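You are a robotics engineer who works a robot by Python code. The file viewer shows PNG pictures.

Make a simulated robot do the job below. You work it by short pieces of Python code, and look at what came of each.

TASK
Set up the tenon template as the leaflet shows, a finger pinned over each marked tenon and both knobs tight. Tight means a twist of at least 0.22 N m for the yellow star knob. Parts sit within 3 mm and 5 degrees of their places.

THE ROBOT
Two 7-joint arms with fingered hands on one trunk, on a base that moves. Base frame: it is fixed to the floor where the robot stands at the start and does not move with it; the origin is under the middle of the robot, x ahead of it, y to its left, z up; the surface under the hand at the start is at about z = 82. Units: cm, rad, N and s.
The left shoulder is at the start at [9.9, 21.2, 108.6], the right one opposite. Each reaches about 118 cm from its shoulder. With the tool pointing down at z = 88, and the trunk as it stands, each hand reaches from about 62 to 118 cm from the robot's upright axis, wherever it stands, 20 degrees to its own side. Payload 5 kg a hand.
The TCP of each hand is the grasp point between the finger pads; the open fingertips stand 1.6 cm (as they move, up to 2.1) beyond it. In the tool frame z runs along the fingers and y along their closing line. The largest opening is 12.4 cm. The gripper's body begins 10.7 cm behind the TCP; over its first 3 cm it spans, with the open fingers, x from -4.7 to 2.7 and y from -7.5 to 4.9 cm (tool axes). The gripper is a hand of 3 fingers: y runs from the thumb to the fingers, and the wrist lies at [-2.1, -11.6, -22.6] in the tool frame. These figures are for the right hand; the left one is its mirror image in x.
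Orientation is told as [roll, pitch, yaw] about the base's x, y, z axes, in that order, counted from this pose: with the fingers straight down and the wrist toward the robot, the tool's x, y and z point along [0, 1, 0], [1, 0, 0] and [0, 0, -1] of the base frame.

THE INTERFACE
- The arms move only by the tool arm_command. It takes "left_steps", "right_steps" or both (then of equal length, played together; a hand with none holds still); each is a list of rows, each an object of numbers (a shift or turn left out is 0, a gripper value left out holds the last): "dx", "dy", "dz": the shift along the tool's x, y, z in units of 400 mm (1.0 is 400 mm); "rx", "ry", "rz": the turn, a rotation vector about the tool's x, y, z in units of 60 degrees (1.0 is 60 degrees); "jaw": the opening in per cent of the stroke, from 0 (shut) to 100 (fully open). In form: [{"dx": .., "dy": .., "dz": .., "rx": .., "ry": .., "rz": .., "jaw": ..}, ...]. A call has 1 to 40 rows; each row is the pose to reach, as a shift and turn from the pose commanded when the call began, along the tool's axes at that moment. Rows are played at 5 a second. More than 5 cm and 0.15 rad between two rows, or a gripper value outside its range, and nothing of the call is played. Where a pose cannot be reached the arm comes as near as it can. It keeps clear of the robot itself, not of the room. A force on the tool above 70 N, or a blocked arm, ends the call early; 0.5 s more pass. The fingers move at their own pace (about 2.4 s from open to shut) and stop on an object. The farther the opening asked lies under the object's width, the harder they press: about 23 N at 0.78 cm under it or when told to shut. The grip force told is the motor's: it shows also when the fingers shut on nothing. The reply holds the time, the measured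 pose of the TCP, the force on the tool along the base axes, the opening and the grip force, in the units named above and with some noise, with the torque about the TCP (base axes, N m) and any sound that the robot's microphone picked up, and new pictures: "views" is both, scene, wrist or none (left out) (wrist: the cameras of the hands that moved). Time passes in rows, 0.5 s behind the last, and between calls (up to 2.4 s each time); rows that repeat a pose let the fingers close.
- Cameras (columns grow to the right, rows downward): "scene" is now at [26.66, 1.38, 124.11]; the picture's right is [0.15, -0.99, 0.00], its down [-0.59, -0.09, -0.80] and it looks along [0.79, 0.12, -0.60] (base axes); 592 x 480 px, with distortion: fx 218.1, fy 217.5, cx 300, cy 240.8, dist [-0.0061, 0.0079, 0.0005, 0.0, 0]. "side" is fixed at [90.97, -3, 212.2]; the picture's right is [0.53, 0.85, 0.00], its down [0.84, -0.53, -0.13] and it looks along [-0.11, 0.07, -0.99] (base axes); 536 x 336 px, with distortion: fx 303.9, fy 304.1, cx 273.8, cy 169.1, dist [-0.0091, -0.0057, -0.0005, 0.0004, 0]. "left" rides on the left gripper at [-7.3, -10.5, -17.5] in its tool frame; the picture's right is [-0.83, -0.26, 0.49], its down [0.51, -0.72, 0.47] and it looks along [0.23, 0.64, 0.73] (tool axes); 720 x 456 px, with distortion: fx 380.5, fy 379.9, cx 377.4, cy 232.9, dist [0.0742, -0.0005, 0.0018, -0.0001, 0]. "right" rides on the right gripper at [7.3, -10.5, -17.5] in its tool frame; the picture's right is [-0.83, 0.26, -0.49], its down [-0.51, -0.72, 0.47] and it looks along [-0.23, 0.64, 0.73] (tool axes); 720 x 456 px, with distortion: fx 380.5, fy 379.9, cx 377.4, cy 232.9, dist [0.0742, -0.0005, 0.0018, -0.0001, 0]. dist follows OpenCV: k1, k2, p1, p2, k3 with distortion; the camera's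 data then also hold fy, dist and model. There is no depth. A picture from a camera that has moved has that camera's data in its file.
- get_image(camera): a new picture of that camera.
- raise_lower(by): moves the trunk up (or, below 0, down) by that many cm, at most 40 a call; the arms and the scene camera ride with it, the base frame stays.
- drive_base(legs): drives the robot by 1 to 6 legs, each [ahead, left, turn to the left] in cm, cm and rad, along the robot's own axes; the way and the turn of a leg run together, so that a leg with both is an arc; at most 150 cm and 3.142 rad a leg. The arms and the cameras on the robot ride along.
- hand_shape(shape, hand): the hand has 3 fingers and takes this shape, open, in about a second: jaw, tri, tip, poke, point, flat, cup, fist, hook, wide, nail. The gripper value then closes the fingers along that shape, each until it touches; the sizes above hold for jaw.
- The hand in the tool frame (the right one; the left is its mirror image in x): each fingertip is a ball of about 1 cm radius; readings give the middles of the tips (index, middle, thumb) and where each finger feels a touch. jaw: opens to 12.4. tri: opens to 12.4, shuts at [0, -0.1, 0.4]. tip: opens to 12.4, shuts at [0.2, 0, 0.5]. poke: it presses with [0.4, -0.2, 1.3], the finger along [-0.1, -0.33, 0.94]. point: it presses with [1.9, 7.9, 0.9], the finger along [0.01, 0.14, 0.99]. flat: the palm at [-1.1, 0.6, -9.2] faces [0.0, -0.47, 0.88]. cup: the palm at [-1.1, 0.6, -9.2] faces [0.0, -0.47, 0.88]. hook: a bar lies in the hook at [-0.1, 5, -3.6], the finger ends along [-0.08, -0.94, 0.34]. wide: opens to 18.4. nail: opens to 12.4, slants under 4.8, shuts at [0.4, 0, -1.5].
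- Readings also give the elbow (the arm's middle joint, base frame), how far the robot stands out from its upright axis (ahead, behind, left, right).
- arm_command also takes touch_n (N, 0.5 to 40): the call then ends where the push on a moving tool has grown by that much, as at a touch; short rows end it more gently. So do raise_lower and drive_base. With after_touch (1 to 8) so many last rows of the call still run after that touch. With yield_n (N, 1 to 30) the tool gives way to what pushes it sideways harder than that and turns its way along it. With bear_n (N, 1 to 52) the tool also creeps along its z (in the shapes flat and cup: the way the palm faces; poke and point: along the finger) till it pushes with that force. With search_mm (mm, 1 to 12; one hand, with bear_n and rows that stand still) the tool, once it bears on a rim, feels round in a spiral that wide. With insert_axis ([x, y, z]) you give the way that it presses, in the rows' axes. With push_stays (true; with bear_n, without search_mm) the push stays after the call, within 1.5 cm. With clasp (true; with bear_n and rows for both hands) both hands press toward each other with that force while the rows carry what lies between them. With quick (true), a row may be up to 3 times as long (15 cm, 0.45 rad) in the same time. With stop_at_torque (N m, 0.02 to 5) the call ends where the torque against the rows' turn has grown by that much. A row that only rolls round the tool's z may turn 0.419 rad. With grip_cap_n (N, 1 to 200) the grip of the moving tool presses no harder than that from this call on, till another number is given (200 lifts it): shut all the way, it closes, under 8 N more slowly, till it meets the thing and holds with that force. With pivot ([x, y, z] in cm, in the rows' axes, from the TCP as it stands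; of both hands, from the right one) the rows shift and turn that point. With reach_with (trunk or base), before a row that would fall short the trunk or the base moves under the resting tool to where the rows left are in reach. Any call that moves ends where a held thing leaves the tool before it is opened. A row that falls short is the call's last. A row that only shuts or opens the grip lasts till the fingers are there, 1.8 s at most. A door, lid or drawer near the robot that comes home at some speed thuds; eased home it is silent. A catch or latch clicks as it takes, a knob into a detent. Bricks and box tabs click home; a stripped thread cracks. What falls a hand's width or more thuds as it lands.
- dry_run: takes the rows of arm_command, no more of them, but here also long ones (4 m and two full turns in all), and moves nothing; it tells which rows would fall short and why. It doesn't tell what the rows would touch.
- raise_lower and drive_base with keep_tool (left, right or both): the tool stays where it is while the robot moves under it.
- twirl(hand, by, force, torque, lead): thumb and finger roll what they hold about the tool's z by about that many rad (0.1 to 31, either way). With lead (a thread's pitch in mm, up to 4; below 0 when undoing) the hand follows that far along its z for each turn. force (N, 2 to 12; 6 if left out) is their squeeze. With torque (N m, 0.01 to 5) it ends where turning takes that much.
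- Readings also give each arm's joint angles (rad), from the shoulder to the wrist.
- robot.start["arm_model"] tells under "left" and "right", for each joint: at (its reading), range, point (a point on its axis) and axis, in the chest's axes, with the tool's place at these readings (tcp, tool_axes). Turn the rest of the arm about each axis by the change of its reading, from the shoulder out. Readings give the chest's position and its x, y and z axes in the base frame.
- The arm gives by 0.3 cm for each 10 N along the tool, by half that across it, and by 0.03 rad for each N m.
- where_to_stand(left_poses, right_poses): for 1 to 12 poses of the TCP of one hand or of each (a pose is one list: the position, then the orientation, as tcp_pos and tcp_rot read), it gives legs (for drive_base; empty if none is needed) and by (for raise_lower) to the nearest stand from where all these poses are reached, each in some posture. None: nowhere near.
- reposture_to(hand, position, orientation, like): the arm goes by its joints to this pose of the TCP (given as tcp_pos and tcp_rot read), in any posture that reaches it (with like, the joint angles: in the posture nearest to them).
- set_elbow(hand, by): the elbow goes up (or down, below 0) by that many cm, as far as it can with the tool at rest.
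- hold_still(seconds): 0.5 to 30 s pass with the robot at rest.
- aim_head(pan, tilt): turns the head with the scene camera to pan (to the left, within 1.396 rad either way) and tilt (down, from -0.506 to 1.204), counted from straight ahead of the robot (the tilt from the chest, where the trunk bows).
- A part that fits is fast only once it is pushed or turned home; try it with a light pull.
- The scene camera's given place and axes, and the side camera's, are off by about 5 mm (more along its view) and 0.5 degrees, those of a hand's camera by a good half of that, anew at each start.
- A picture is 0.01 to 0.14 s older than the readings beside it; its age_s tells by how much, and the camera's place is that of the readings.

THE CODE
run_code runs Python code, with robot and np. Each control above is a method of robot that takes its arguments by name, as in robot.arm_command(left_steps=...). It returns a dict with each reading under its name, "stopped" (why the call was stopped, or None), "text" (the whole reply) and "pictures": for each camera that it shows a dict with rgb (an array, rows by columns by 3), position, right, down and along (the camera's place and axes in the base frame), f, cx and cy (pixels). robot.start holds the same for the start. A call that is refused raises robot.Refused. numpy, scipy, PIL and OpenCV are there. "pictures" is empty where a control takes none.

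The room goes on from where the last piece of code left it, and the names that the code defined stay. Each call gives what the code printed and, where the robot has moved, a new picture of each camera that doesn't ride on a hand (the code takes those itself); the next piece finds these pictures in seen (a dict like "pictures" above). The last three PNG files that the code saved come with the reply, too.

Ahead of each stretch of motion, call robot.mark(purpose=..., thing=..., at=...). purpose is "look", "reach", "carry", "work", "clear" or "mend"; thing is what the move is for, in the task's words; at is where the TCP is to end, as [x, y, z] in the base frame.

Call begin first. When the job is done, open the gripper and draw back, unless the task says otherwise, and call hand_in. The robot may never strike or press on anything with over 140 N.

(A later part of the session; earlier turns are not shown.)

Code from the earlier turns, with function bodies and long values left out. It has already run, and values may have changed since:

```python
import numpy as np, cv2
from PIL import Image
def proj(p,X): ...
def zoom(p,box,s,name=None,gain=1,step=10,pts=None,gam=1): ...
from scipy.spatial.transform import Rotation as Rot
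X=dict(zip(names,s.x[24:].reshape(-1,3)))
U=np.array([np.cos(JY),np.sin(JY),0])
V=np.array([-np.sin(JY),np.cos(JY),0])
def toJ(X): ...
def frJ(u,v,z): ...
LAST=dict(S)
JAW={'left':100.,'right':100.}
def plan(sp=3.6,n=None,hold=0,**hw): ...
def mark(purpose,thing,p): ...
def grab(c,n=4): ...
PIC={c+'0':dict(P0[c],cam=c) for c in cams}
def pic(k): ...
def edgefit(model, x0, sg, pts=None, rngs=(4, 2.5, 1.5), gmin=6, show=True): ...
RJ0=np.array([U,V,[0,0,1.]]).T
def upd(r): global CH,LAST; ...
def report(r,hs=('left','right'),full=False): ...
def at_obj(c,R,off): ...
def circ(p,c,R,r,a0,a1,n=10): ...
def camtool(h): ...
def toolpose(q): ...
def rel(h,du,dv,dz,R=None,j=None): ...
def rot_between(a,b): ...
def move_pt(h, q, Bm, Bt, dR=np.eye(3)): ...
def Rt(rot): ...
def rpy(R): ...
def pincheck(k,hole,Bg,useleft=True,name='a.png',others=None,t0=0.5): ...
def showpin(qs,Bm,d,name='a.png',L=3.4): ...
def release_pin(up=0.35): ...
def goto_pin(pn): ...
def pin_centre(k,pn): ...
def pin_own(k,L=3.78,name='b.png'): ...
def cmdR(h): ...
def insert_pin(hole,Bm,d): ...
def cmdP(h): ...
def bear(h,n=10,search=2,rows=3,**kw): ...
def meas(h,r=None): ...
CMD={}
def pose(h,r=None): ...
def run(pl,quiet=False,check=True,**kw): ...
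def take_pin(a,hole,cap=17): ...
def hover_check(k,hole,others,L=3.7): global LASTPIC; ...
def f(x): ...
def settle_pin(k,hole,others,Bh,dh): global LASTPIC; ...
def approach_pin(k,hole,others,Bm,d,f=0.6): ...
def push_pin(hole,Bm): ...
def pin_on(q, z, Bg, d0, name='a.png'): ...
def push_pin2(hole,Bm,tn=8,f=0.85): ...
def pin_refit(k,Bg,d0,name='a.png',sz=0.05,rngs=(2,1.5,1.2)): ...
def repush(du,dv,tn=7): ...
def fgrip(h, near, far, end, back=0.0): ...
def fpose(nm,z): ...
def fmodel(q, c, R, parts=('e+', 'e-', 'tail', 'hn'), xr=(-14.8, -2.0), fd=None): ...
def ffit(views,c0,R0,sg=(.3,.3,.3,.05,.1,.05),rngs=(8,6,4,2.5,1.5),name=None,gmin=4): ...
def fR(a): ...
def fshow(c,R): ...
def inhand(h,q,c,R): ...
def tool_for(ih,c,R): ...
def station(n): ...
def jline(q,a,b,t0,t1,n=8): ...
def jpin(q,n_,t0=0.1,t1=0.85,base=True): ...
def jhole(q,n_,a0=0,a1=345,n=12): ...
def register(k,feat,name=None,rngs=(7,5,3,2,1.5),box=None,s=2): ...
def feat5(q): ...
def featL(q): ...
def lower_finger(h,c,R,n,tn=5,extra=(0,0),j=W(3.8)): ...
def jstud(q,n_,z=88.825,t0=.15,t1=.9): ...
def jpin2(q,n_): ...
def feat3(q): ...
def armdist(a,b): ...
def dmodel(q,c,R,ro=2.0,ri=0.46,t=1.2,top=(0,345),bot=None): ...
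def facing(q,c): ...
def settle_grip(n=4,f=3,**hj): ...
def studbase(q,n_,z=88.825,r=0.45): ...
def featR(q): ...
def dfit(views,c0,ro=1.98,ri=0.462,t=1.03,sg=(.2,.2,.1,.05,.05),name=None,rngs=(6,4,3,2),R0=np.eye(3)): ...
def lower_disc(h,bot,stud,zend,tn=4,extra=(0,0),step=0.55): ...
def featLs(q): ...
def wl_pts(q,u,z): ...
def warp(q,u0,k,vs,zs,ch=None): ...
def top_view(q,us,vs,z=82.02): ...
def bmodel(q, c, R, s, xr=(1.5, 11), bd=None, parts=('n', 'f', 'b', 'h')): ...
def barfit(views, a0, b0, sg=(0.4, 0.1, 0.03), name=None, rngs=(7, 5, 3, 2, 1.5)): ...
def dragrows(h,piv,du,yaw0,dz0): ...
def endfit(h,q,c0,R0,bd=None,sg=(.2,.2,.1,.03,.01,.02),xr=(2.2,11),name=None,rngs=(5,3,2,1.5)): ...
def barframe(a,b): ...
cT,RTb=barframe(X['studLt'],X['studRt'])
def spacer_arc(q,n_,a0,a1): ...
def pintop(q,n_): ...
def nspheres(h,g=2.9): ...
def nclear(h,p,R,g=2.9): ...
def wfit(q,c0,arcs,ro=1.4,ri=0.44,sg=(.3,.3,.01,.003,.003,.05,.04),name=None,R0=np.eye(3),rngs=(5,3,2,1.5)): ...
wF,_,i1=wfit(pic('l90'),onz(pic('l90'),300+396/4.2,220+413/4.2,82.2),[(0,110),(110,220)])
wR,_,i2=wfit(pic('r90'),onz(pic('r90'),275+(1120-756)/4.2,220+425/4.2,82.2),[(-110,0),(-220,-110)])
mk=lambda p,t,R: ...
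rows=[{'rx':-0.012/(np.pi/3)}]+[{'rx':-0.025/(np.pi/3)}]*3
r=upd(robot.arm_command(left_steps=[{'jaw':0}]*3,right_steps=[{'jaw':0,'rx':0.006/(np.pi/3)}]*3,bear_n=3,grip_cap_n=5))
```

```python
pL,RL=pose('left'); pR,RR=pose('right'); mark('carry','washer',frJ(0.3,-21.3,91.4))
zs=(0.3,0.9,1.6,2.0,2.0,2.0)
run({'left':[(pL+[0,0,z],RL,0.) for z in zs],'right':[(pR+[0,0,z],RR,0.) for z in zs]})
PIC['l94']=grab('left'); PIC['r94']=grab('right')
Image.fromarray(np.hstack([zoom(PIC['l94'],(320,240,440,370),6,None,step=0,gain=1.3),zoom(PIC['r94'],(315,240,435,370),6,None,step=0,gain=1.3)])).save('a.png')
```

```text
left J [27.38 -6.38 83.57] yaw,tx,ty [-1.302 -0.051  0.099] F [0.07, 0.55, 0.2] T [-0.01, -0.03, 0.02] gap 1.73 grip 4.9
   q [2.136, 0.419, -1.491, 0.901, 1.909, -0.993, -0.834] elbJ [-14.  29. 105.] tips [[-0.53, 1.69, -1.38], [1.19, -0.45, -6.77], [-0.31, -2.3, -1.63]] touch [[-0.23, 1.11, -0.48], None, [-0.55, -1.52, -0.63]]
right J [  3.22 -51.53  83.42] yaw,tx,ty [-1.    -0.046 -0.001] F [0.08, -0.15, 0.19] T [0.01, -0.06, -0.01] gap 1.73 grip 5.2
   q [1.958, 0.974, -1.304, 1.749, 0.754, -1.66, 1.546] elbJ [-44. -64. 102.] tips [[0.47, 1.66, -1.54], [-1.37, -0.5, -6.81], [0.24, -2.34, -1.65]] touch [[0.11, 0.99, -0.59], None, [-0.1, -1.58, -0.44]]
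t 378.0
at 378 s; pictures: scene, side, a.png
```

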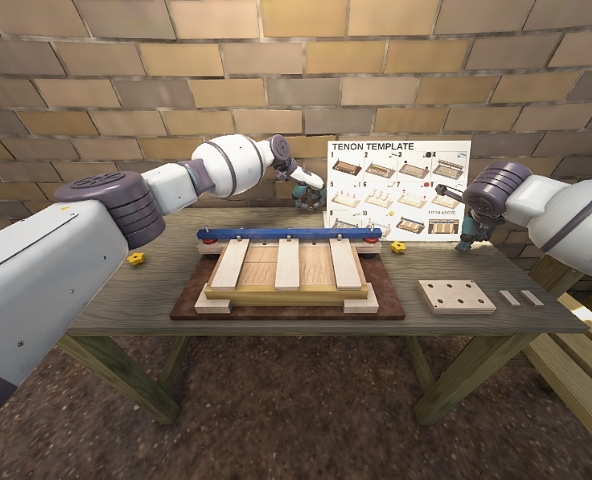

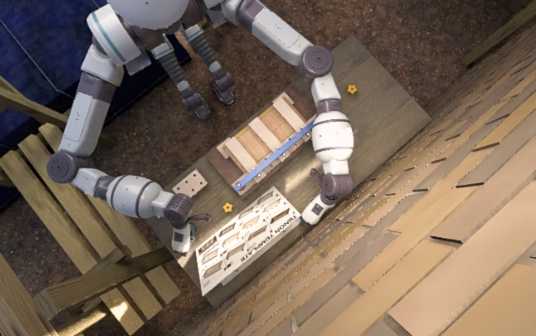

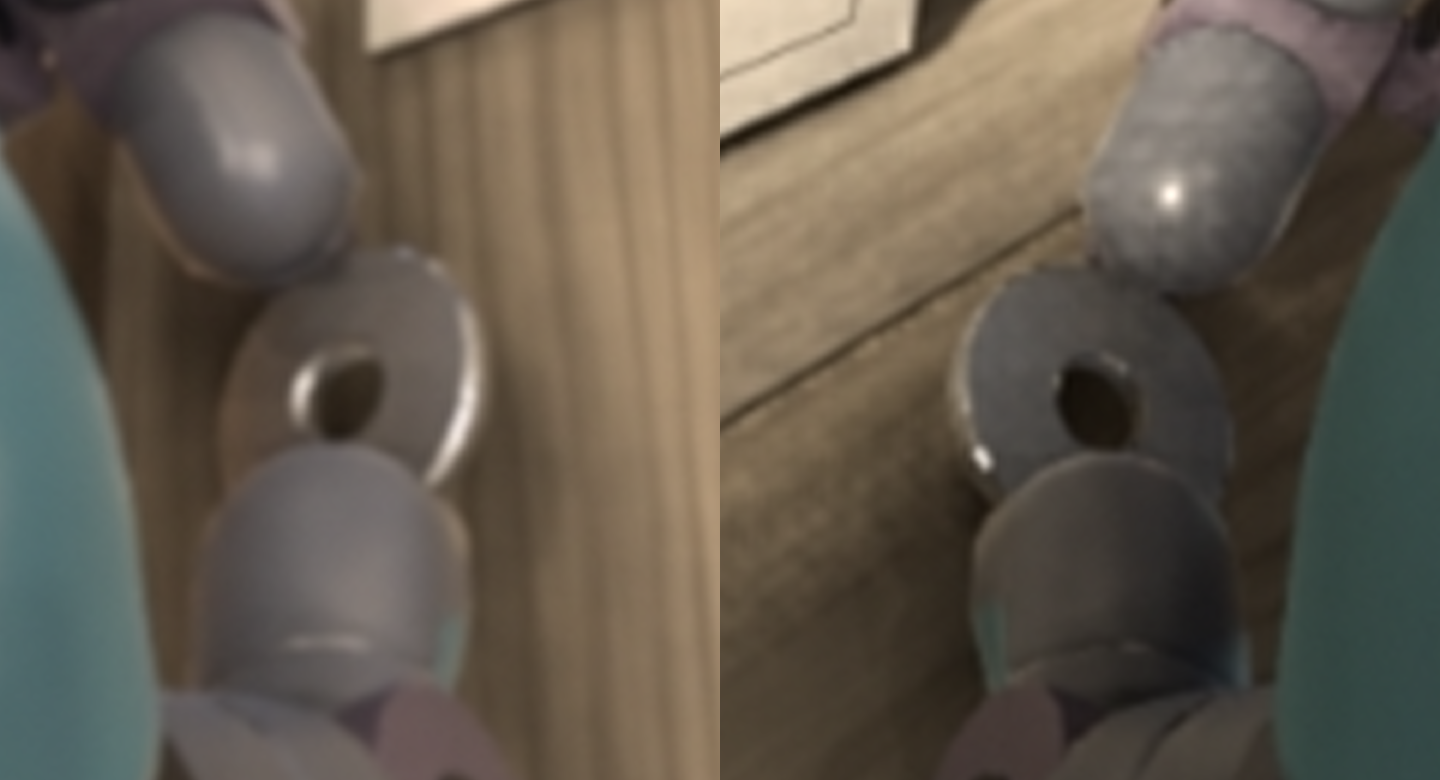

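```python
IHW={}
for h,k,c0,arcs in(('left','l94',[-.42,-.2,-.68],[(0,100),(150,215)]),('right','r94',[.3,-.28,-.66],[(-100,0),(-215,-150)])):
    q=pic(k); pc,Rc_=toolpose(q); c,Rr,im=wfit(q,pc+Rc_@np.array(c0),arcs,sg=(.2,.2,.03,.06,.06,.01,.02)); IHW[h]=Rc_.T@(c-pc); print(IHW[h])
pL,RL=pose('left'); pR,RR=pose('right')
yawed=lambda R,a:Rot.from_rotvec([0,0,a]).as_matrix()@R
RL1=yawed(RL,1.2); RR1=yawed(RR,1.1)
hL=at_obj(X['studLt']+[0,0,0.2+0.65],RL1,IHW['left']); hR=at_obj(X['studRt']+[0,0,0.2+0.65],RR1,IHW['right']); print(toJ(hL),toJ(hR))
wl=[(frJ(24.5,-1,86),RL),(frJ(15,10,91.5),yawed(RL,0.5)),(frJ(5.5,18.5,96),yawed(RL,1.05)),(hL+[0,0,1.5]+U*.8,RL1),(hL+[0,0,.5],RL1),(hL,RL1)]
wr=[(frJ(1.8,-48,87.5),RR),(frJ(0,-36,93.5),yawed(RR,0.5)),(frJ(0,-26,96),yawed(RR,0.95)),(hR+[0,0,1.5]-V*.8,RR1),(hR+[0,0,.5],RR1),(hR,RR1)]
PL=plan(sp=2.7,left=wl,right=wr,hold=2)
for h in PL: print(h,len(PL[h]),min(nclear(h,p,R,2)[0] for p,R,j in PL[h]),min(nclear(h,p,R,2)[1] for p,R,j in PL[h]))
run(PL)
PIC['l95']=grab('left'); PIC['r95']=grab('right'); PIC['s95']=grab('scene',8)
Image.fromarray(np.hstack([zoom(PIC['l95'],(320,240,460,380),5.4,None,step=0,gain=1.3),zoom(PIC['r95'],(295,240,435,380),5.4,None,step=0,gain=1.3)])).save('a.png')
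```

```text
res [('le', -0.08), ('le', -0.08), ('le', 0.01)]
washer [27.04  -6.458 84.172] n [-0.024 -0.022  0.999] r 1.4079233042888266 0.3982783135905726
[-0.469 -0.096 -0.685]
res [('ri', 0.1), ('ri', -0.1), ('ri', 0.05)]
washer [  3.335 -50.921  84.17 ] n [-0.077  0.042  0.996] r 1.400227910416353 0.4259790621063097
[ 0.418 -0.191 -0.656]
[ 0.401 22.101 93.744] [  0.597 -21.698  93.711]
left 23 (0.7, 'mpip') (6.8, 'mcp1')
right 23 (23.5, 'ipip') (3.0, 'idip')
left J [ 0.4  22.09 93.54] yaw,tx,ty [-0.103 -0.048  0.099] F [0.15, -0.44, -0.44] T [-0.01, -0.01, -0.02] gap 1.76 grip 4.9
   q [2.454, 1.246, -1.696, 2.169, 1.07, -1.304, 1.004] elbJ [-37.  60. 113.] tips [[-0.42, 1.67, -1.48], [1.16, -0.34, -6.78], [-0.31, -2.3, -1.63]] touch [[-0.15, 0.97, -0.63], None, [-0.35, -1.7, -0.41]]
right J [  0.61 -21.78  93.66] yaw,tx,ty [ 0.098 -0.042 -0.001] F [-0.16, 0.05, -0.47] T [0.03, -0.02, -0.01] gap 1.73 grip 5.0
   q [2.047, 0.806, -1.225, 1.998, 1.025, -1.401, 0.909] elbJ [-37. -60. 105.] tips [[0.47, 1.66, -1.54], [-1.37, -0.5, -6.81], [0.24, -2.34, -1.65]] touch [[0.14, 1.02, -0.62], None, [-0.12, -1.56, -0.51]]
t 382.7
at 383 s; pictures: scene, side, a.png
```

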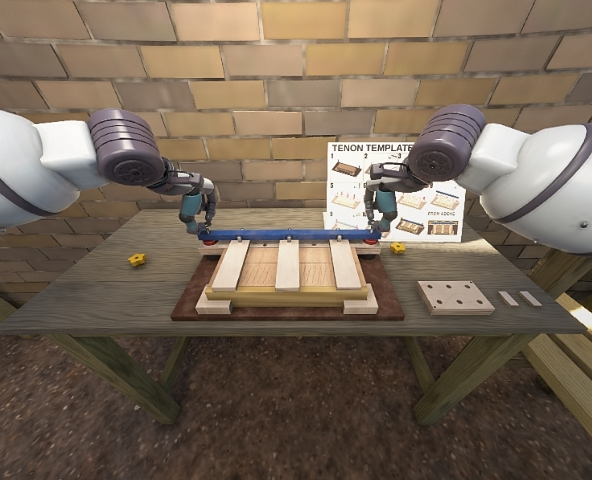

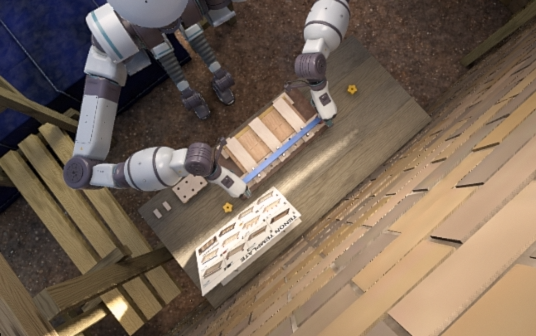

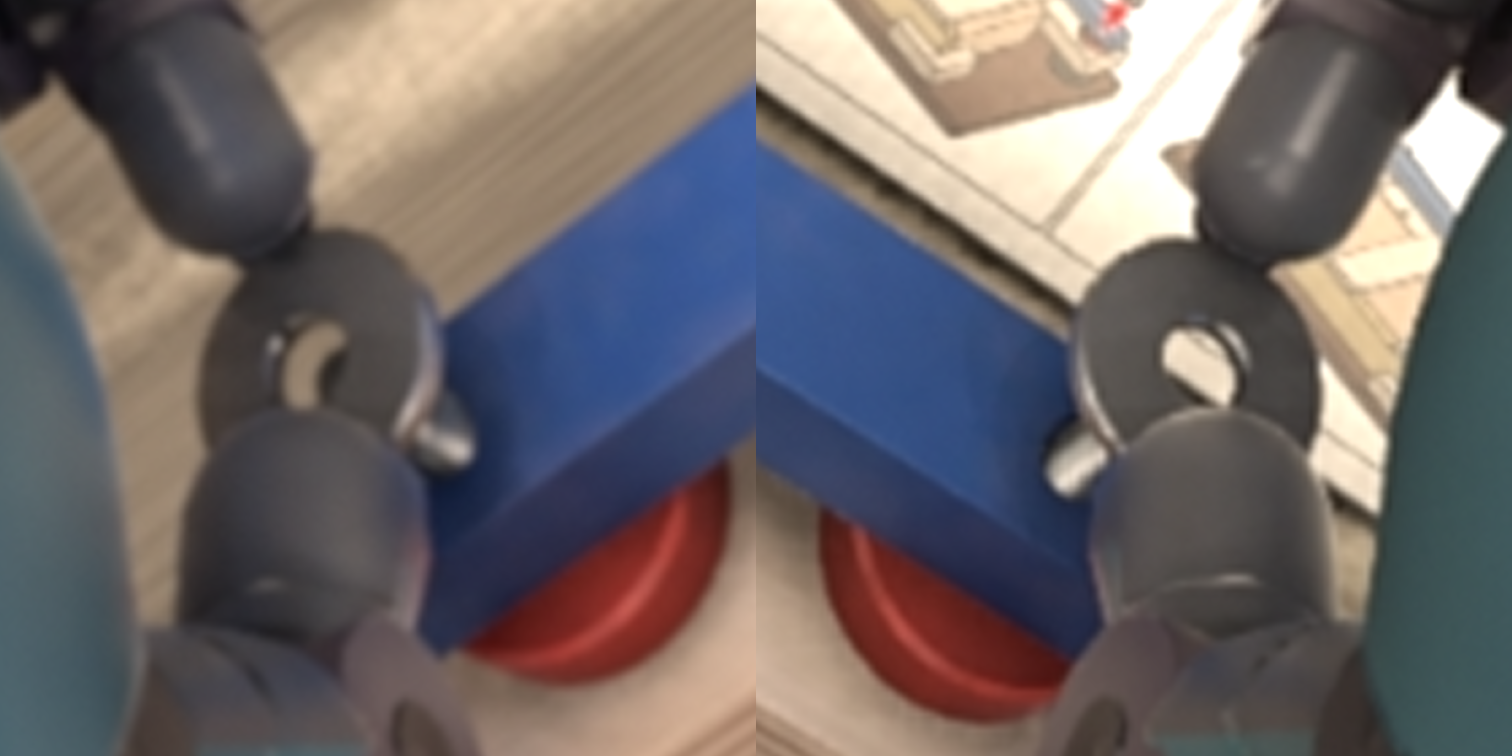

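```python
ZB=91.78
def featW(h):
    st,hn,pn,pf=('studLt','h2n','h1n','h1f') if h=='left' else ('studRt','h4n','h5n','h5f'); s=-1 if h=='left' else 1
    def f(q):
        c=np.r_[X[st][:2],ZB]
        o=[jhole(q,hn),pintop(q,pn),pintop(q,pf)]+bmodel(q,c,RTb,s,(2.3,6.5),bd=dict(w=1.15,t=1.7,rh=.45,end=2.48),parts='nf')
        o+=[spacer_arc(q,st,*((-35,50) if h=='left' else (-50,35))),circ(q,c,facing(q,c),0.44,*np.radians((-50,80) if h=='left' else (-80,50)),7)]
        return o
    return f
register('l95',featW('left'),'a.png'); register('r95',featW('right'),'b.png')
ims=[]; WC={}
for h,k,st,arcs in(('left','l95','studLt',[(60,110),(160,215)]),('right','r95','studRt',[(-110,-55),(-225,-150)])):
    q=pic(k); pc,Rc_=toolpose(q); c,Rr,im=wfit(q,pc+Rc_@IHW[h],arcs,ri=0.44,sg=(.2,.2,.04,.08,.08,.01,.02)); ims.append(im); WC[h]=c
    print(h,'inhand',Rc_.T@(c-pc),'e',RJ0.T@(pc-pose(h)[0]),'need',toJ(X[st])-toJ(c))
Image.fromarray(np.hstack(ims)).save('c.png')
```

```text
res [('le', 0.15), ('le', 0.05), ('le', 0.08), ('le', 0.61), ('le', 0.68), ('le', 0.66), ('le', 0.39)]
l95 [ 0.09 -0.1   0.01] [ 0.7  2.1 10.3]
res [('ri', -0.14), ('ri', 0.52), ('ri', -0.01), ('ri', 0.4), ('ri', 0.61), ('ri', 0.4), ('ri', 0.45)]
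r95 [ 0.01 -0.1   0.21] [ 0.7 -1.6 -7.9]
res [('le', 0.05), ('le', -0.05), ('le', 0.36)]
washer [ 0.199 21.502 94.174] n [-0.036  0.003  0.999] r 1.4004273110975762 0.3954409827980912
left inhand [-0.426 -0.164 -0.681] e [ 0.045 -0.129 -0.195] need [ 0.019  0.08  -0.651]
res [('ri', 0.35), ('ri', -0.11), ('ri', 0.34)]
washer [  0.41  -21.177  94.347] n [-0.044  0.068  0.997] r 1.394164825082217 0.38708466096374106
right inhand [ 0.47  -0.211 -0.647] e [0.096 0.074 0.001] need [-0.073 -0.127 -0.839]
at 383 s; pictures: a.png, b.png, c.png
```

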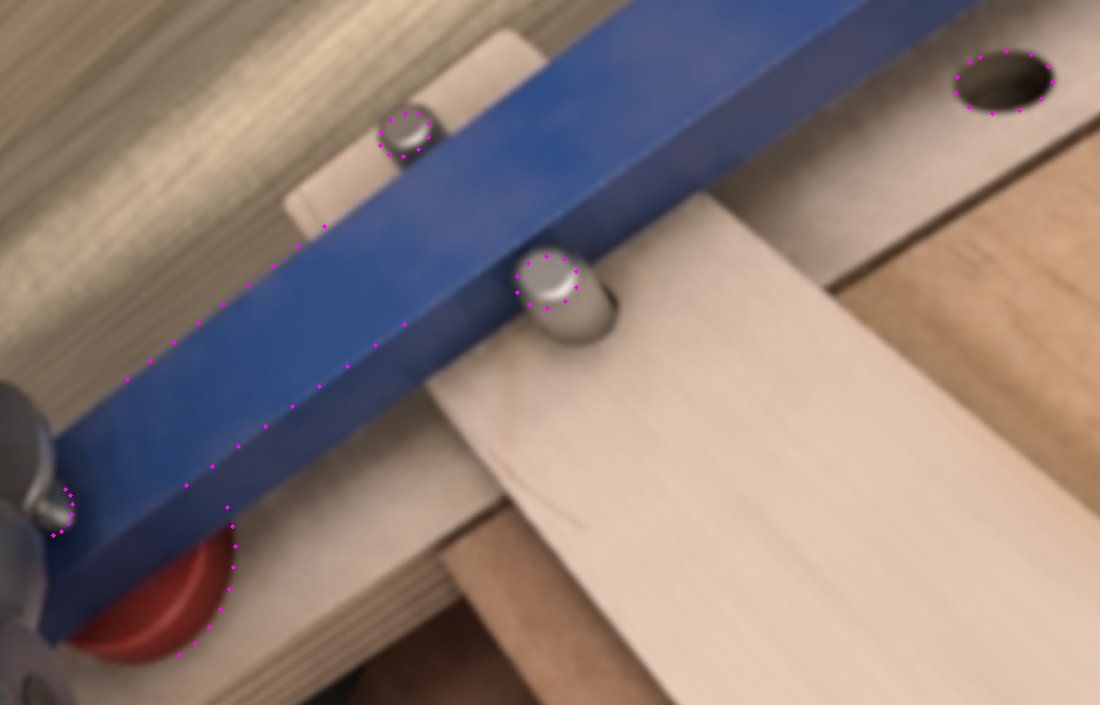

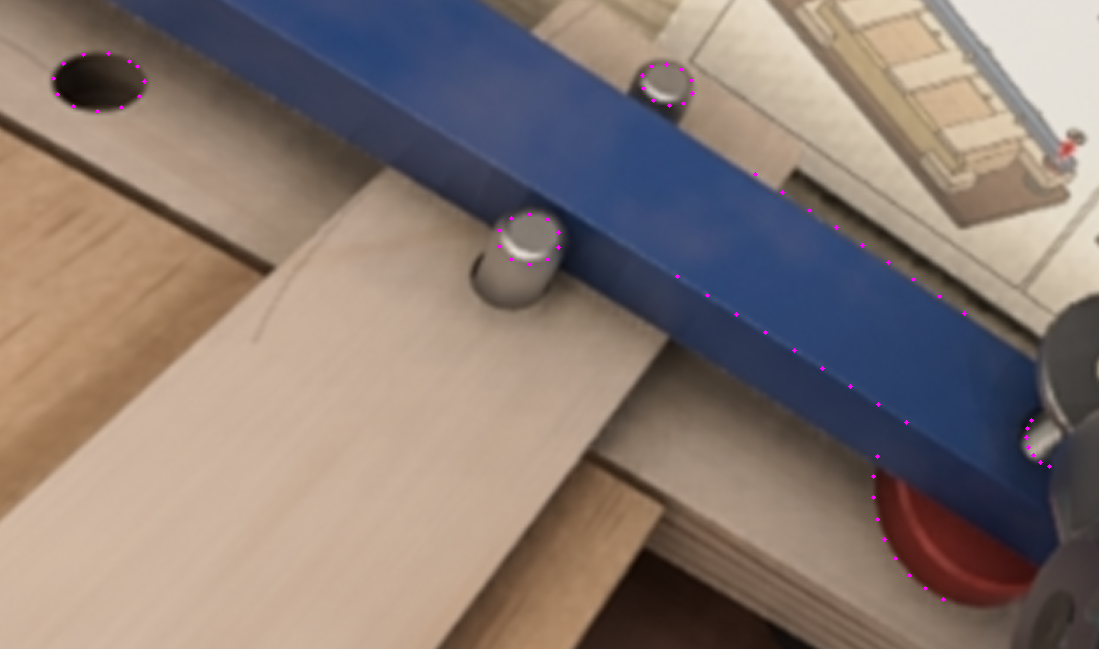

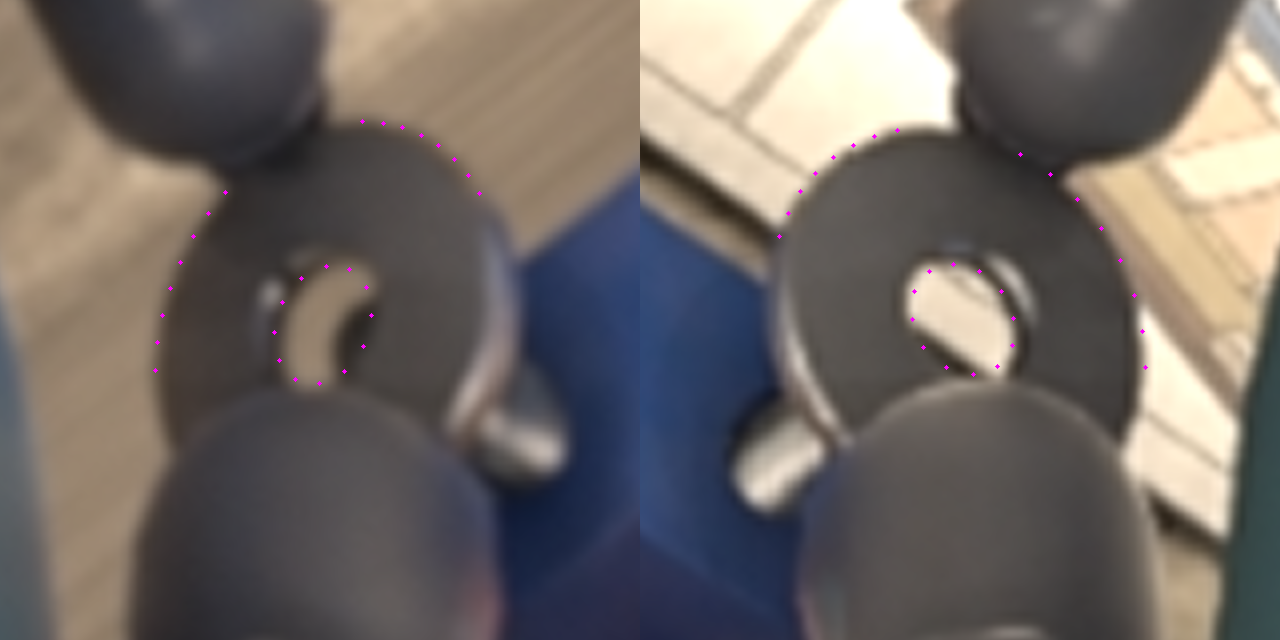

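```python
run({'left':[rel('left',-0.02*f,0.05*f,-0.30*f,j=0.) for f in(.5,1,1,1)],'right':[rel('right',-0.10*f,-0.10*f,-0.50*f,j=0.) for f in(.5,1,1,1)]})
PIC['l96']=grab('left'); PIC['r96']=grab('right')
register('l96',featW('left')); register('r96',featW('right'))
ims=[]
for h,k,st,arcs in(('left','l96','studLt',[(60,110),(160,215)]),('right','r96','studRt',[(-110,-55),(-225,-150)])):
    q=pic(k); pc,Rc_=toolpose(q); ih=np.array({'left':[-0.426,-0.164,-0.681],'right':[0.47,-0.211,-0.647]}[h]); c=pc+Rc_@ih; WC[h]=c
    print(h,'e',RJ0.T@(pc-pose(h)[0]),'need',toJ(X[st])-toJ(c))
    uv=np.round(proj(q,c)); ims.append(zoom(q,np.r_[uv-25,uv+25],14,None,step=0,gain=1.6,pts=np.vstack([proj(q,circ(q,X[st],RJ0,0.3,0,6.28,12)[1]),proj(q,circ(q,X[st]-[0,0,.1],RJ0,0.4,0,6.28,24)[1])])))
Image.fromarray(np.hstack(ims)).save('a.png')
```

```text
left J [ 0.33 22.2  93.38] yaw,tx,ty [-0.103 -0.048  0.099] F [0.07, 0.02, -0.42] T [0.02, -0.01, -0.03] gap 1.76 grip 5.0
   q [2.45, 1.248, -1.698, 2.169, 1.066, -1.3, 1.002] elbJ [-37.  60. 113.] tips [[-0.42, 1.67, -1.48], [1.16, -0.34, -6.78], [-0.31, -2.3, -1.63]] touch [[-0.21, 0.91, -0.6], None, [-0.41, -1.68, -0.56]]
right J [  0.49 -21.85  93.1 ] yaw,tx,ty [ 0.096 -0.041 -0.001] F [0.21, 0.17, -0.21] T [0.01, 0.01, -0.02] gap 1.73 grip 4.9
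   q [2.037, 0.81, -1.227, 2.0, 1.018, -1.396, 0.909] elbJ [-37. -60. 104.] tips [[0.47, 1.66, -1.54], [-1.37, -0.5, -6.81], [0.24, -2.34, -1.65]] touch [[0.04, 1.04, -0.64], None, [-0.07, -1.6, -0.52]]
t 383.6
res [('le', 0.05), ('le', 0.13), ('le', -0.04), ('le', 0.59), ('le', 0.66), ('le', 0.61), ('le', 0.39)]
l96 [ 0.04 -0.15  0.03] [0.5 1.1 9.6]
res [('ri', 0.01), ('ri', 0.35), ('ri', -0.53), ('ri', 0.84), ('ri', -0.92), ('ri', -0.02), ('ri', -0.08)]
r96 [-0.   -0.06  0.22] [ 0.6 -5.7 -5.7]
left e [ 0.039 -0.067 -0.104] need [ 0.045 -0.032 -0.442]
right e [ 0.189  0.026 -0.154] need [-0.067  0.023 -0.187]
at 384 s; pictures: scene, side, a.png
```

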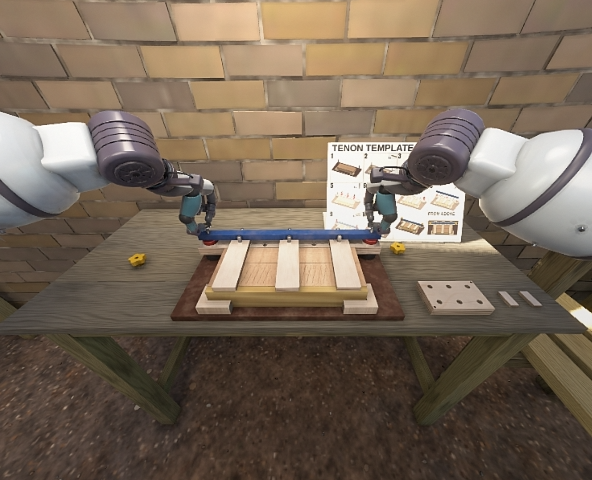

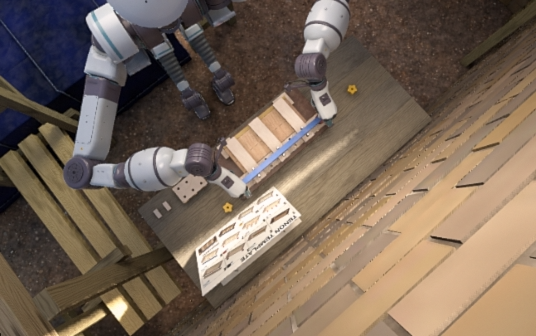

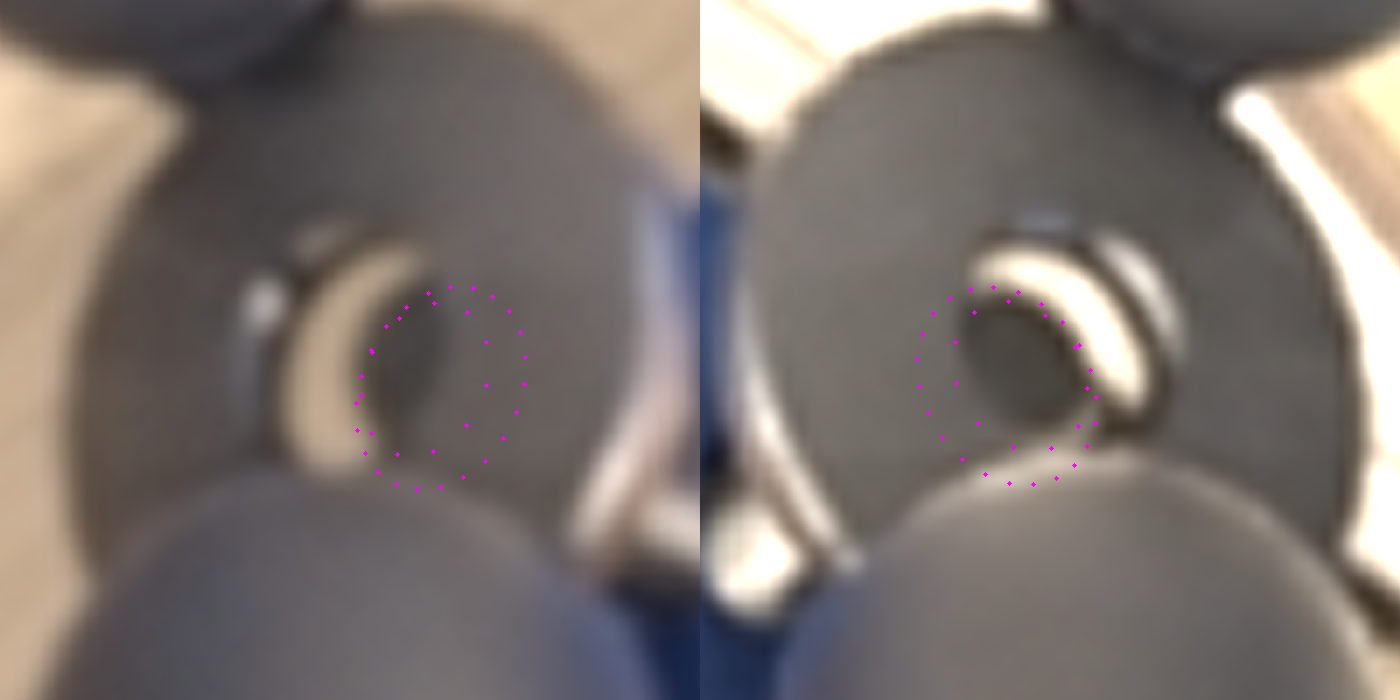

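```python
pz=meas('left')[0][2],meas('right')[0][2]
hs=[None,None,0.0,-.15,-.35,-.65,-1.0,-1.3,-1.5,-1.62,-1.7,-1.7]
L_=[rel('left',0.015,-0.045,(-.05,-.18)[i] if h_ is None else h_-0.28,j=0.) for i,h_ in enumerate(hs)]
R_=[rel('right',-0.085,0.04,(0.02,0.02)[i] if h_ is None else h_-0.03,j=0.) for i,h_ in enumerate(hs)]
run({'left':L_,'right':R_},touch_n=3); print(pz[0]-meas('left')[0][2],pz[1]-meas('right')[0][2])
PIC['l97']=grab('left'); PIC['r97']=grab('right')
Image.fromarray(np.hstack([zoom(PIC['l97'],(320,240,460,380),5.4,None,step=0,gain=1.3),zoom(PIC['r97'],(295,240,435,380),5.4,None,step=0,gain=1.3)])).save('a.png')
```

```text
STOPPED: stopped in row 6 (left hand): the force on the tool changed by as much as was asked; the commanded pose now lies on the row's line, as far along as the tool got
left J [ 0.38 22.08 93.07] yaw,tx,ty [-0.103 -0.048  0.099] F [0.1, -0.7, 0.6] T [-0.03, 0.02, 0.0] gap 1.78 grip 4.6
   q [2.442, 1.248, -1.696, 2.171, 1.061, -1.299, 1.005] elbJ [-37.  60. 113.] tips [[-0.5, 1.68, -1.52], [1.16, -0.34, -6.78], [-0.31, -2.3, -1.63]] touch [[-0.26, 1.0, -0.7], None, [-0.2, -1.6, -0.47]]
right J [  0.48 -21.75  93.02] yaw,tx,ty [ 0.096 -0.041 -0.001] F [-0.8, 0.2, 0.4] T [-0.04, -0.02, 0.01] gap 1.73 grip 5.2
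   q [2.035, 0.812, -1.227, 2.004, 1.014, -1.395, 0.911] elbJ [-37. -60. 104.] tips [[0.47, 1.66, -1.54], [-1.24, -0.32, -6.92], [0.24, -2.34, -1.65]] touch [[0.05, 1.05, -0.59], None, [-0.02, -1.56, -0.6]]
t 385.3
0.3100000000000023 0.0799999999999983
at 385 s; pictures: scene, side, a.png
```

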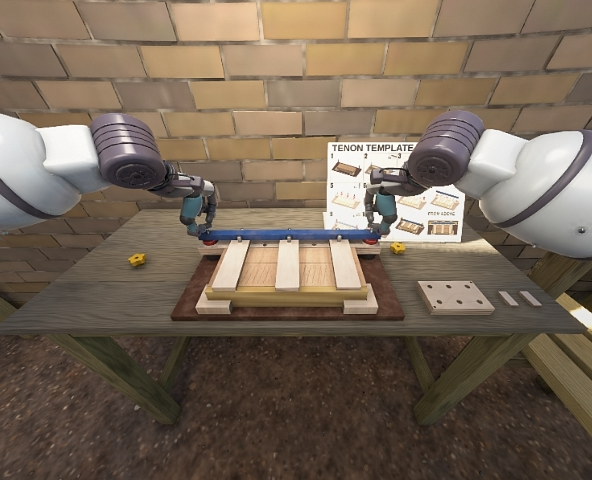

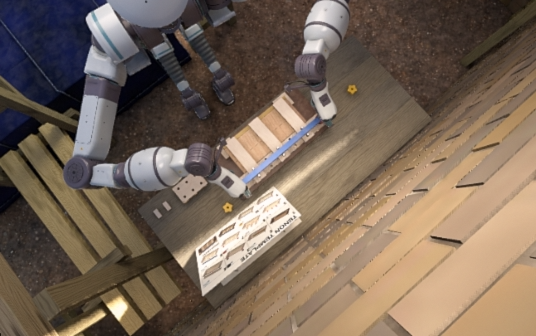

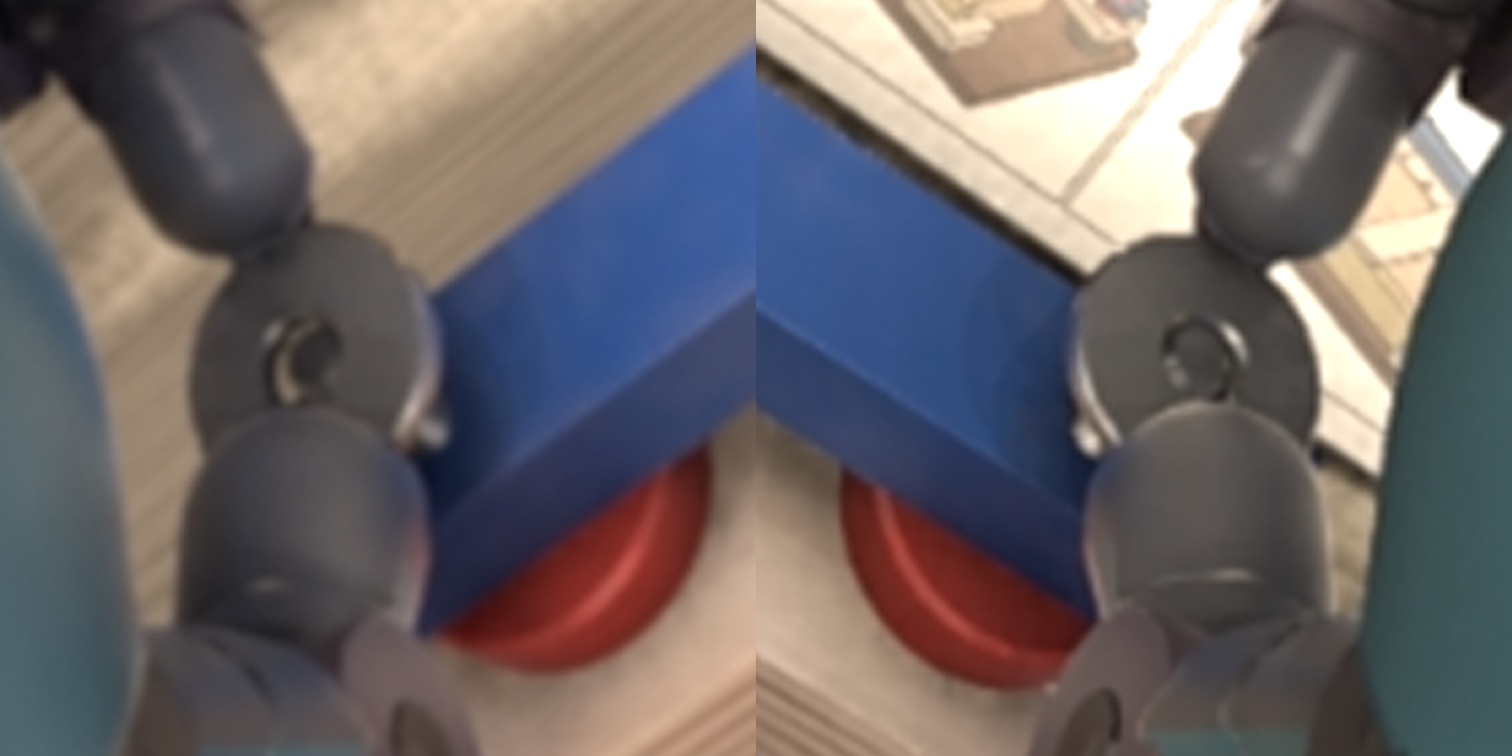

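```python
register('l97',featW('left')); register('r97',featW('right'))
ims=[]
for h,k,st,arcs in(('left','l97','studLt',[(60,110),(160,215)]),('right','r97','studRt',[(-110,-55),(-225,-150)])):
    q=pic(k); pc,Rc_=toolpose(q); ih=np.array({'left':[-0.426,-0.164,-0.681],'right':[0.47,-0.211,-0.647]}[h])
    def m(x):
        c=pc+Rc_@ih+x[:3]; Rf=Rot.from_rotvec([x[3],x[4],0]).as_matrix()@facing(q,c); return [circ(q,c,Rf,1.4,*np.radians(a),8) for a in arcs]+[circ(q,c-Rf[:,2]*0.12,Rf,1.4,*np.radians((5,45) if h=='left' else (-45,-5)),6)]
    x=edgefit(m,np.zeros(5),[.2,.2,.04,.06,.06],rngs=(3,2,1.5),gmin=3); c=pc+Rc_@ih+x[:3]
    print(h,'inhand',Rc_.T@(c-pc),'tilt',x[3:],'need',toJ(X[st])-toJ(c))
    uv=np.round(proj(q,c)); ims.append(zoom(q,np.r_[uv-27,uv+27],13,None,step=0,gain=1.8,pts=np.vstack([proj(q,circ(q,X[st],RJ0,0.3,0,6.28,12)[1])]+[proj(q,Xs) for q_,Xs,ds in m(x)])))
Image.fromarray(np.hstack(ims)).save('a.png')
```

```text
res [('le', 0.1), ('le', 0.04), ('le', -0.17), ('le', 0.73), ('le', 0.81), ('le', 0.43), ('le', 0.54)]
l97 [ 0.03 -0.07  0.01] [ 0.1  0.6 11.3]
res [('ri', -0.15), ('ri', 0.27), ('ri', -0.63), ('ri', 0.65), ('ri', 0.09), ('ri', 0.34), ('ri', -0.63)]
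r97 [ 0.05 -0.07  0.11] [ 0.1 -1.3 -5.7]
res [('le', -0.04), ('le', -0.03), ('le', -0.19)]
left inhand [-0.406 -0.121 -0.681] tilt [ 0.051 -0.125] need [-0.022 -0.001 -0.123]
res [('ri', -0.03), ('ri', -0.01), ('ri', 0.23)]
right inhand [ 0.467 -0.136 -0.642] tilt [-0.035  0.013] need [ 0.016  0.04  -0.124]
at 385 s; pictures: a.png
```

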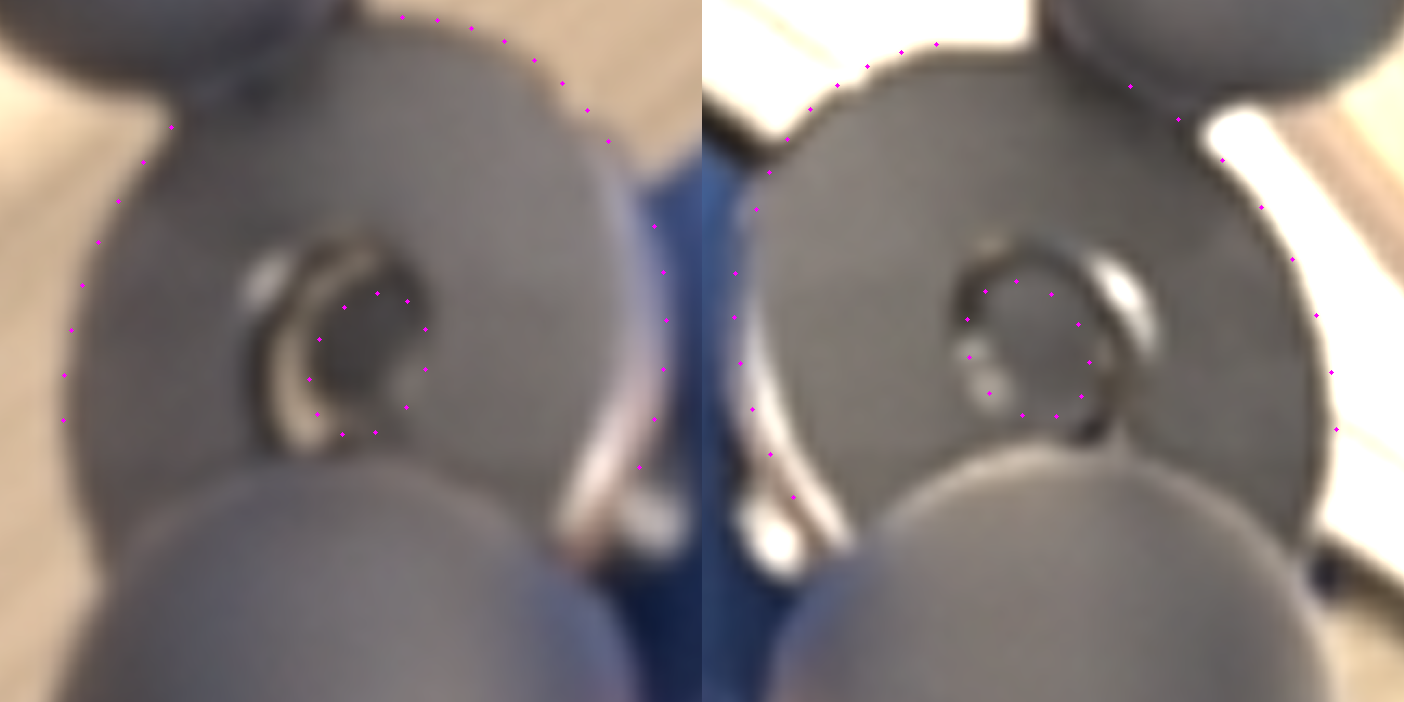

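```python
pz=meas('left')[0][2],meas('right')[0][2]
hs=[0.06,0.04,-.08,-.22,-.45,-.75,-1.05,-1.3,-1.5,-1.62,-1.7,-1.7]
run({'left':[rel('left',0.05,-0.10,h_,j=0.) for h_ in hs],'right':[rel('right',0.02,0.0,min(h_,0),j=0.) for h_ in hs]},touch_n=3.5); print(pz[0]-meas('left')[0][2],pz[1]-meas('right')[0][2])
PIC['l98']=grab('left'); PIC['r98']=grab('right')
Image.fromarray(np.hstack([zoom(PIC['l98'],(320,240,460,380),5.4,None,step=0,gain=1.3),zoom(PIC['r98'],(295,240,435,380),5.4,None,step=0,gain=1.3)])).save('a.png')
```

```text
STOPPED: stopped in row 5 (left hand): the force on the tool changed by as much as was asked; the commanded pose now lies on the row's line, as far along as the tool got
left J [ 0.47 22.12 92.97] yaw,tx,ty [-0.103 -0.048  0.099] F [0.0, -0.2, 0.6] T [-0.04, 0.01, 0.0] gap 1.74 grip 5.5
   q [2.436, 1.246, -1.693, 2.169, 1.058, -1.299, 1.007] elbJ [-37.  60. 113.] tips [[-0.62, 1.76, -1.41], [1.16, -0.34, -6.78], [-0.4, -2.26, -1.54]] touch [[-0.32, 1.14, -0.71], None, [-0.21, -1.63, -0.62]]
right J [  0.47 -21.74  92.88] yaw,tx,ty [ 0.096 -0.041 -0.001] F [1.6, -0.2, -0.1] T [-0.02, -0.01, -0.03] gap 1.71 grip 5.3
   q [2.032, 0.81, -1.227, 2.005, 1.012, -1.395, 0.911] elbJ [-37. -60. 104.] tips [[0.53, 1.82, -1.38], [-1.24, -0.32, -6.92], [0.24, -2.34, -1.65]] touch [[0.21, 1.09, -0.6], None, [-0.02, -1.63, -0.62]]
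t 386.9
0.09999999999999432 0.14000000000000057
at 387 s; pictures: scene, side, a.png
```

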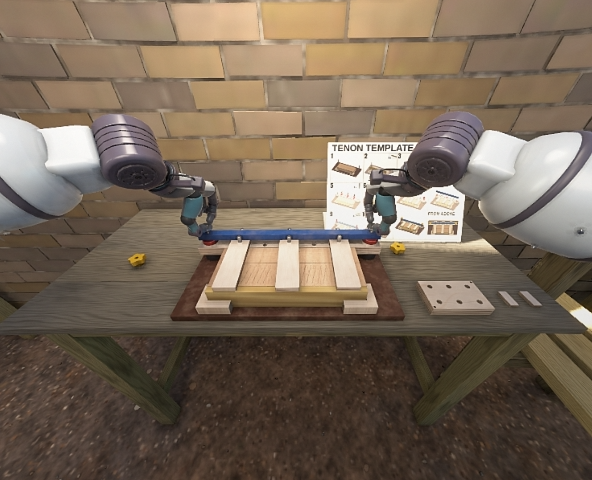

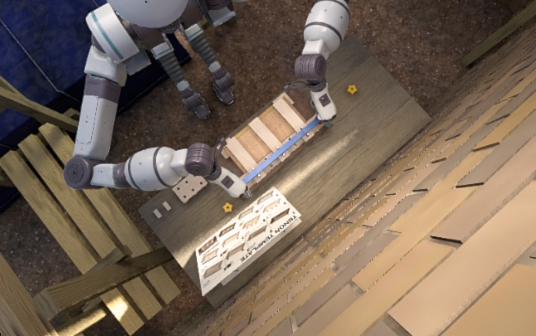

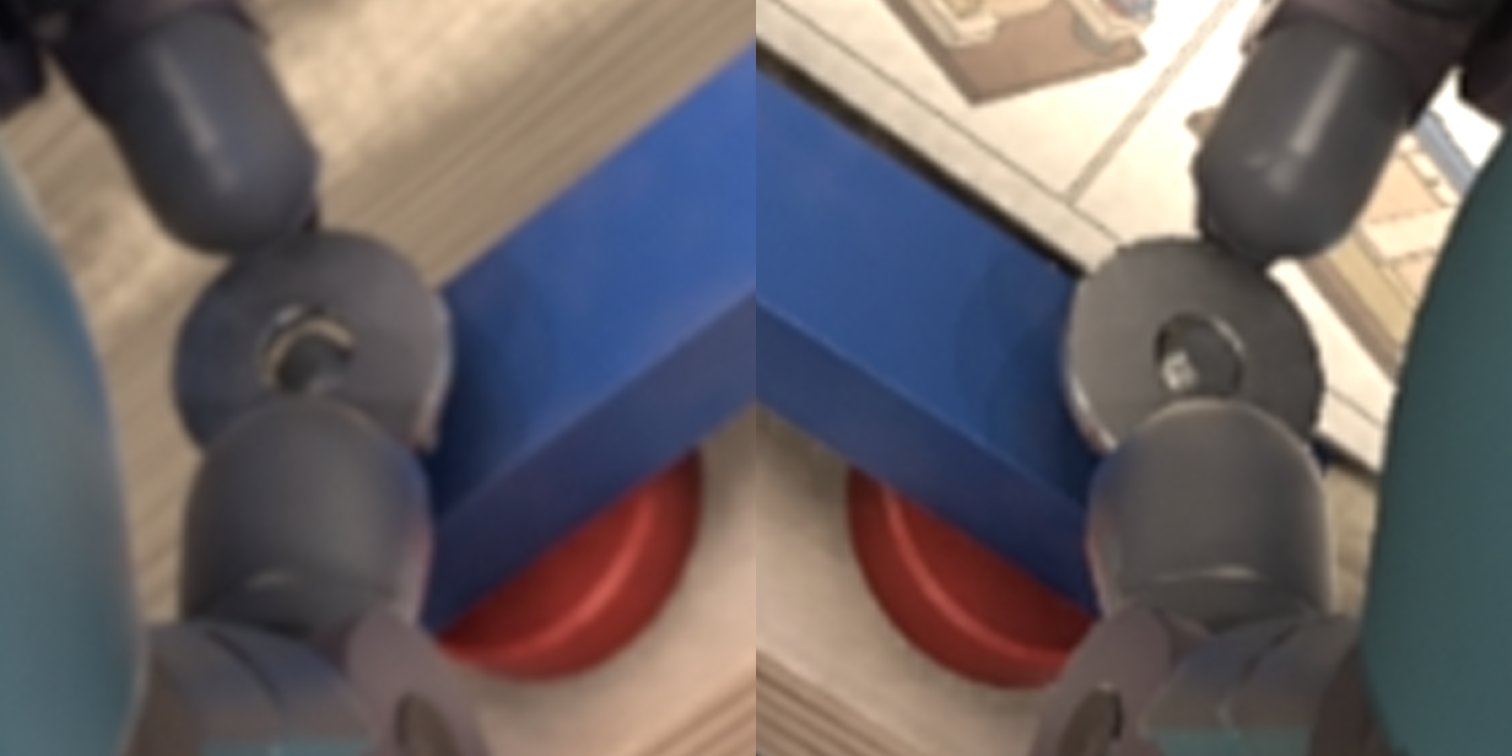

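```python
register('l98',featW('left')); register('r98',featW('right'))
def wpose(h,k,ih,t0,st,s_=13):
    q=pic(k); pc,Rc_=toolpose(q); arcs={'left':[(-5,50),(50,110),(160,235)],'right':[(-50,25),(-110,-50),(-235,-155)]}[h]
    def ps(x): return pc+Rc_@(np.array(ih)+x[:3]),Rot.from_rotvec(Rc_@np.array([x[3],x[4]+t0,0])).as_matrix()
    def m(x):
        c,Rr=ps(x); Rf=Rr@facing(q,c); n=Rf[:,2]; vd=(q['position']-c); vd/=np.linalg.norm(vd); o=[]
        for a in arcs:
            _,P0,d0=circ(q,c,Rf,1.38,*np.radians(a),8); out=(P0-c)/1.38; sg_=np.clip(-(out@vd)*5,-1,1); o.append((q,P0+0.08*sg_[:,None]*n,d0))
        return o
    x=edgefit(m,np.zeros(5),[.15,.15,.06,.05,.3],rngs=(5,3,2,1.5),gmin=3); c,Rr=ps(x)
    print(h,'inhand mid',Rc_.T@(c-pc),'normal',RJ0.T@Rr[:,2],'need',toJ(X[st])-toJ(c))
    uv=np.round(proj(q,c)); return zoom(q,np.r_[uv-28,uv+28],s_,None,step=0,gain=1.8,pts=np.vstack([proj(q,circ(q,X[st],RJ0,0.3,0,6.28,12)[1]),proj(q,circ(q,c,Rr,0.43,0,6.28,24)[1])]+[proj(q,Xs) for q_,Xs,ds in m(x)]))
Image.fromarray(np.hstack([wpose('left','l98',[-0.35,-0.15,-0.65],0.35,'studLt'),wpose('right','r98',[0.42,-0.15,-0.6],-0.2,'studRt')])).save('a.png')
Image.fromarray(np.hstack([zoom(PIC['l98'],(358,287,398,327),17,None,step=0,gain=2),zoom(PIC['r98'],(357,287,397,327),17,None,step=0,gain=2)])).save('b.png')
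```

```text
res [('le', 0.03), ('le', 0.66), ('le', -0.09), ('le', 0.76), ('le', 0.78), ('le', 0.61), ('le', 0.41)]
l98 [ 0.08 -0.09  0.12] [0.8 1.3 8.1]
res [('ri', -0.15), ('ri', 0.16), ('ri', -0.77), ('ri', 0.78), ('ri', 0.25), ('ri', 0.21), ('ri', 0.51)]
r98 [ 0.15  0.02 -0.08] [-0.2 -1.2 -5.5]
res [('le', 0.06), ('le', -0.19), ('le', -0.14)]
left inhand mid [-0.468 -0.125 -0.692] normal [-0.111 -0.403  0.908] need [-0.051  0.158 -0.05 ]
res [('ri', 0.17), ('ri', 0.05), ('ri', -0.01)]
right inhand mid [ 0.512 -0.157 -0.59 ] normal [0.    0.141 0.99 ] need [ 0.054 -0.036  0.04 ]
at 387 s; pictures: a.png, b.png
```

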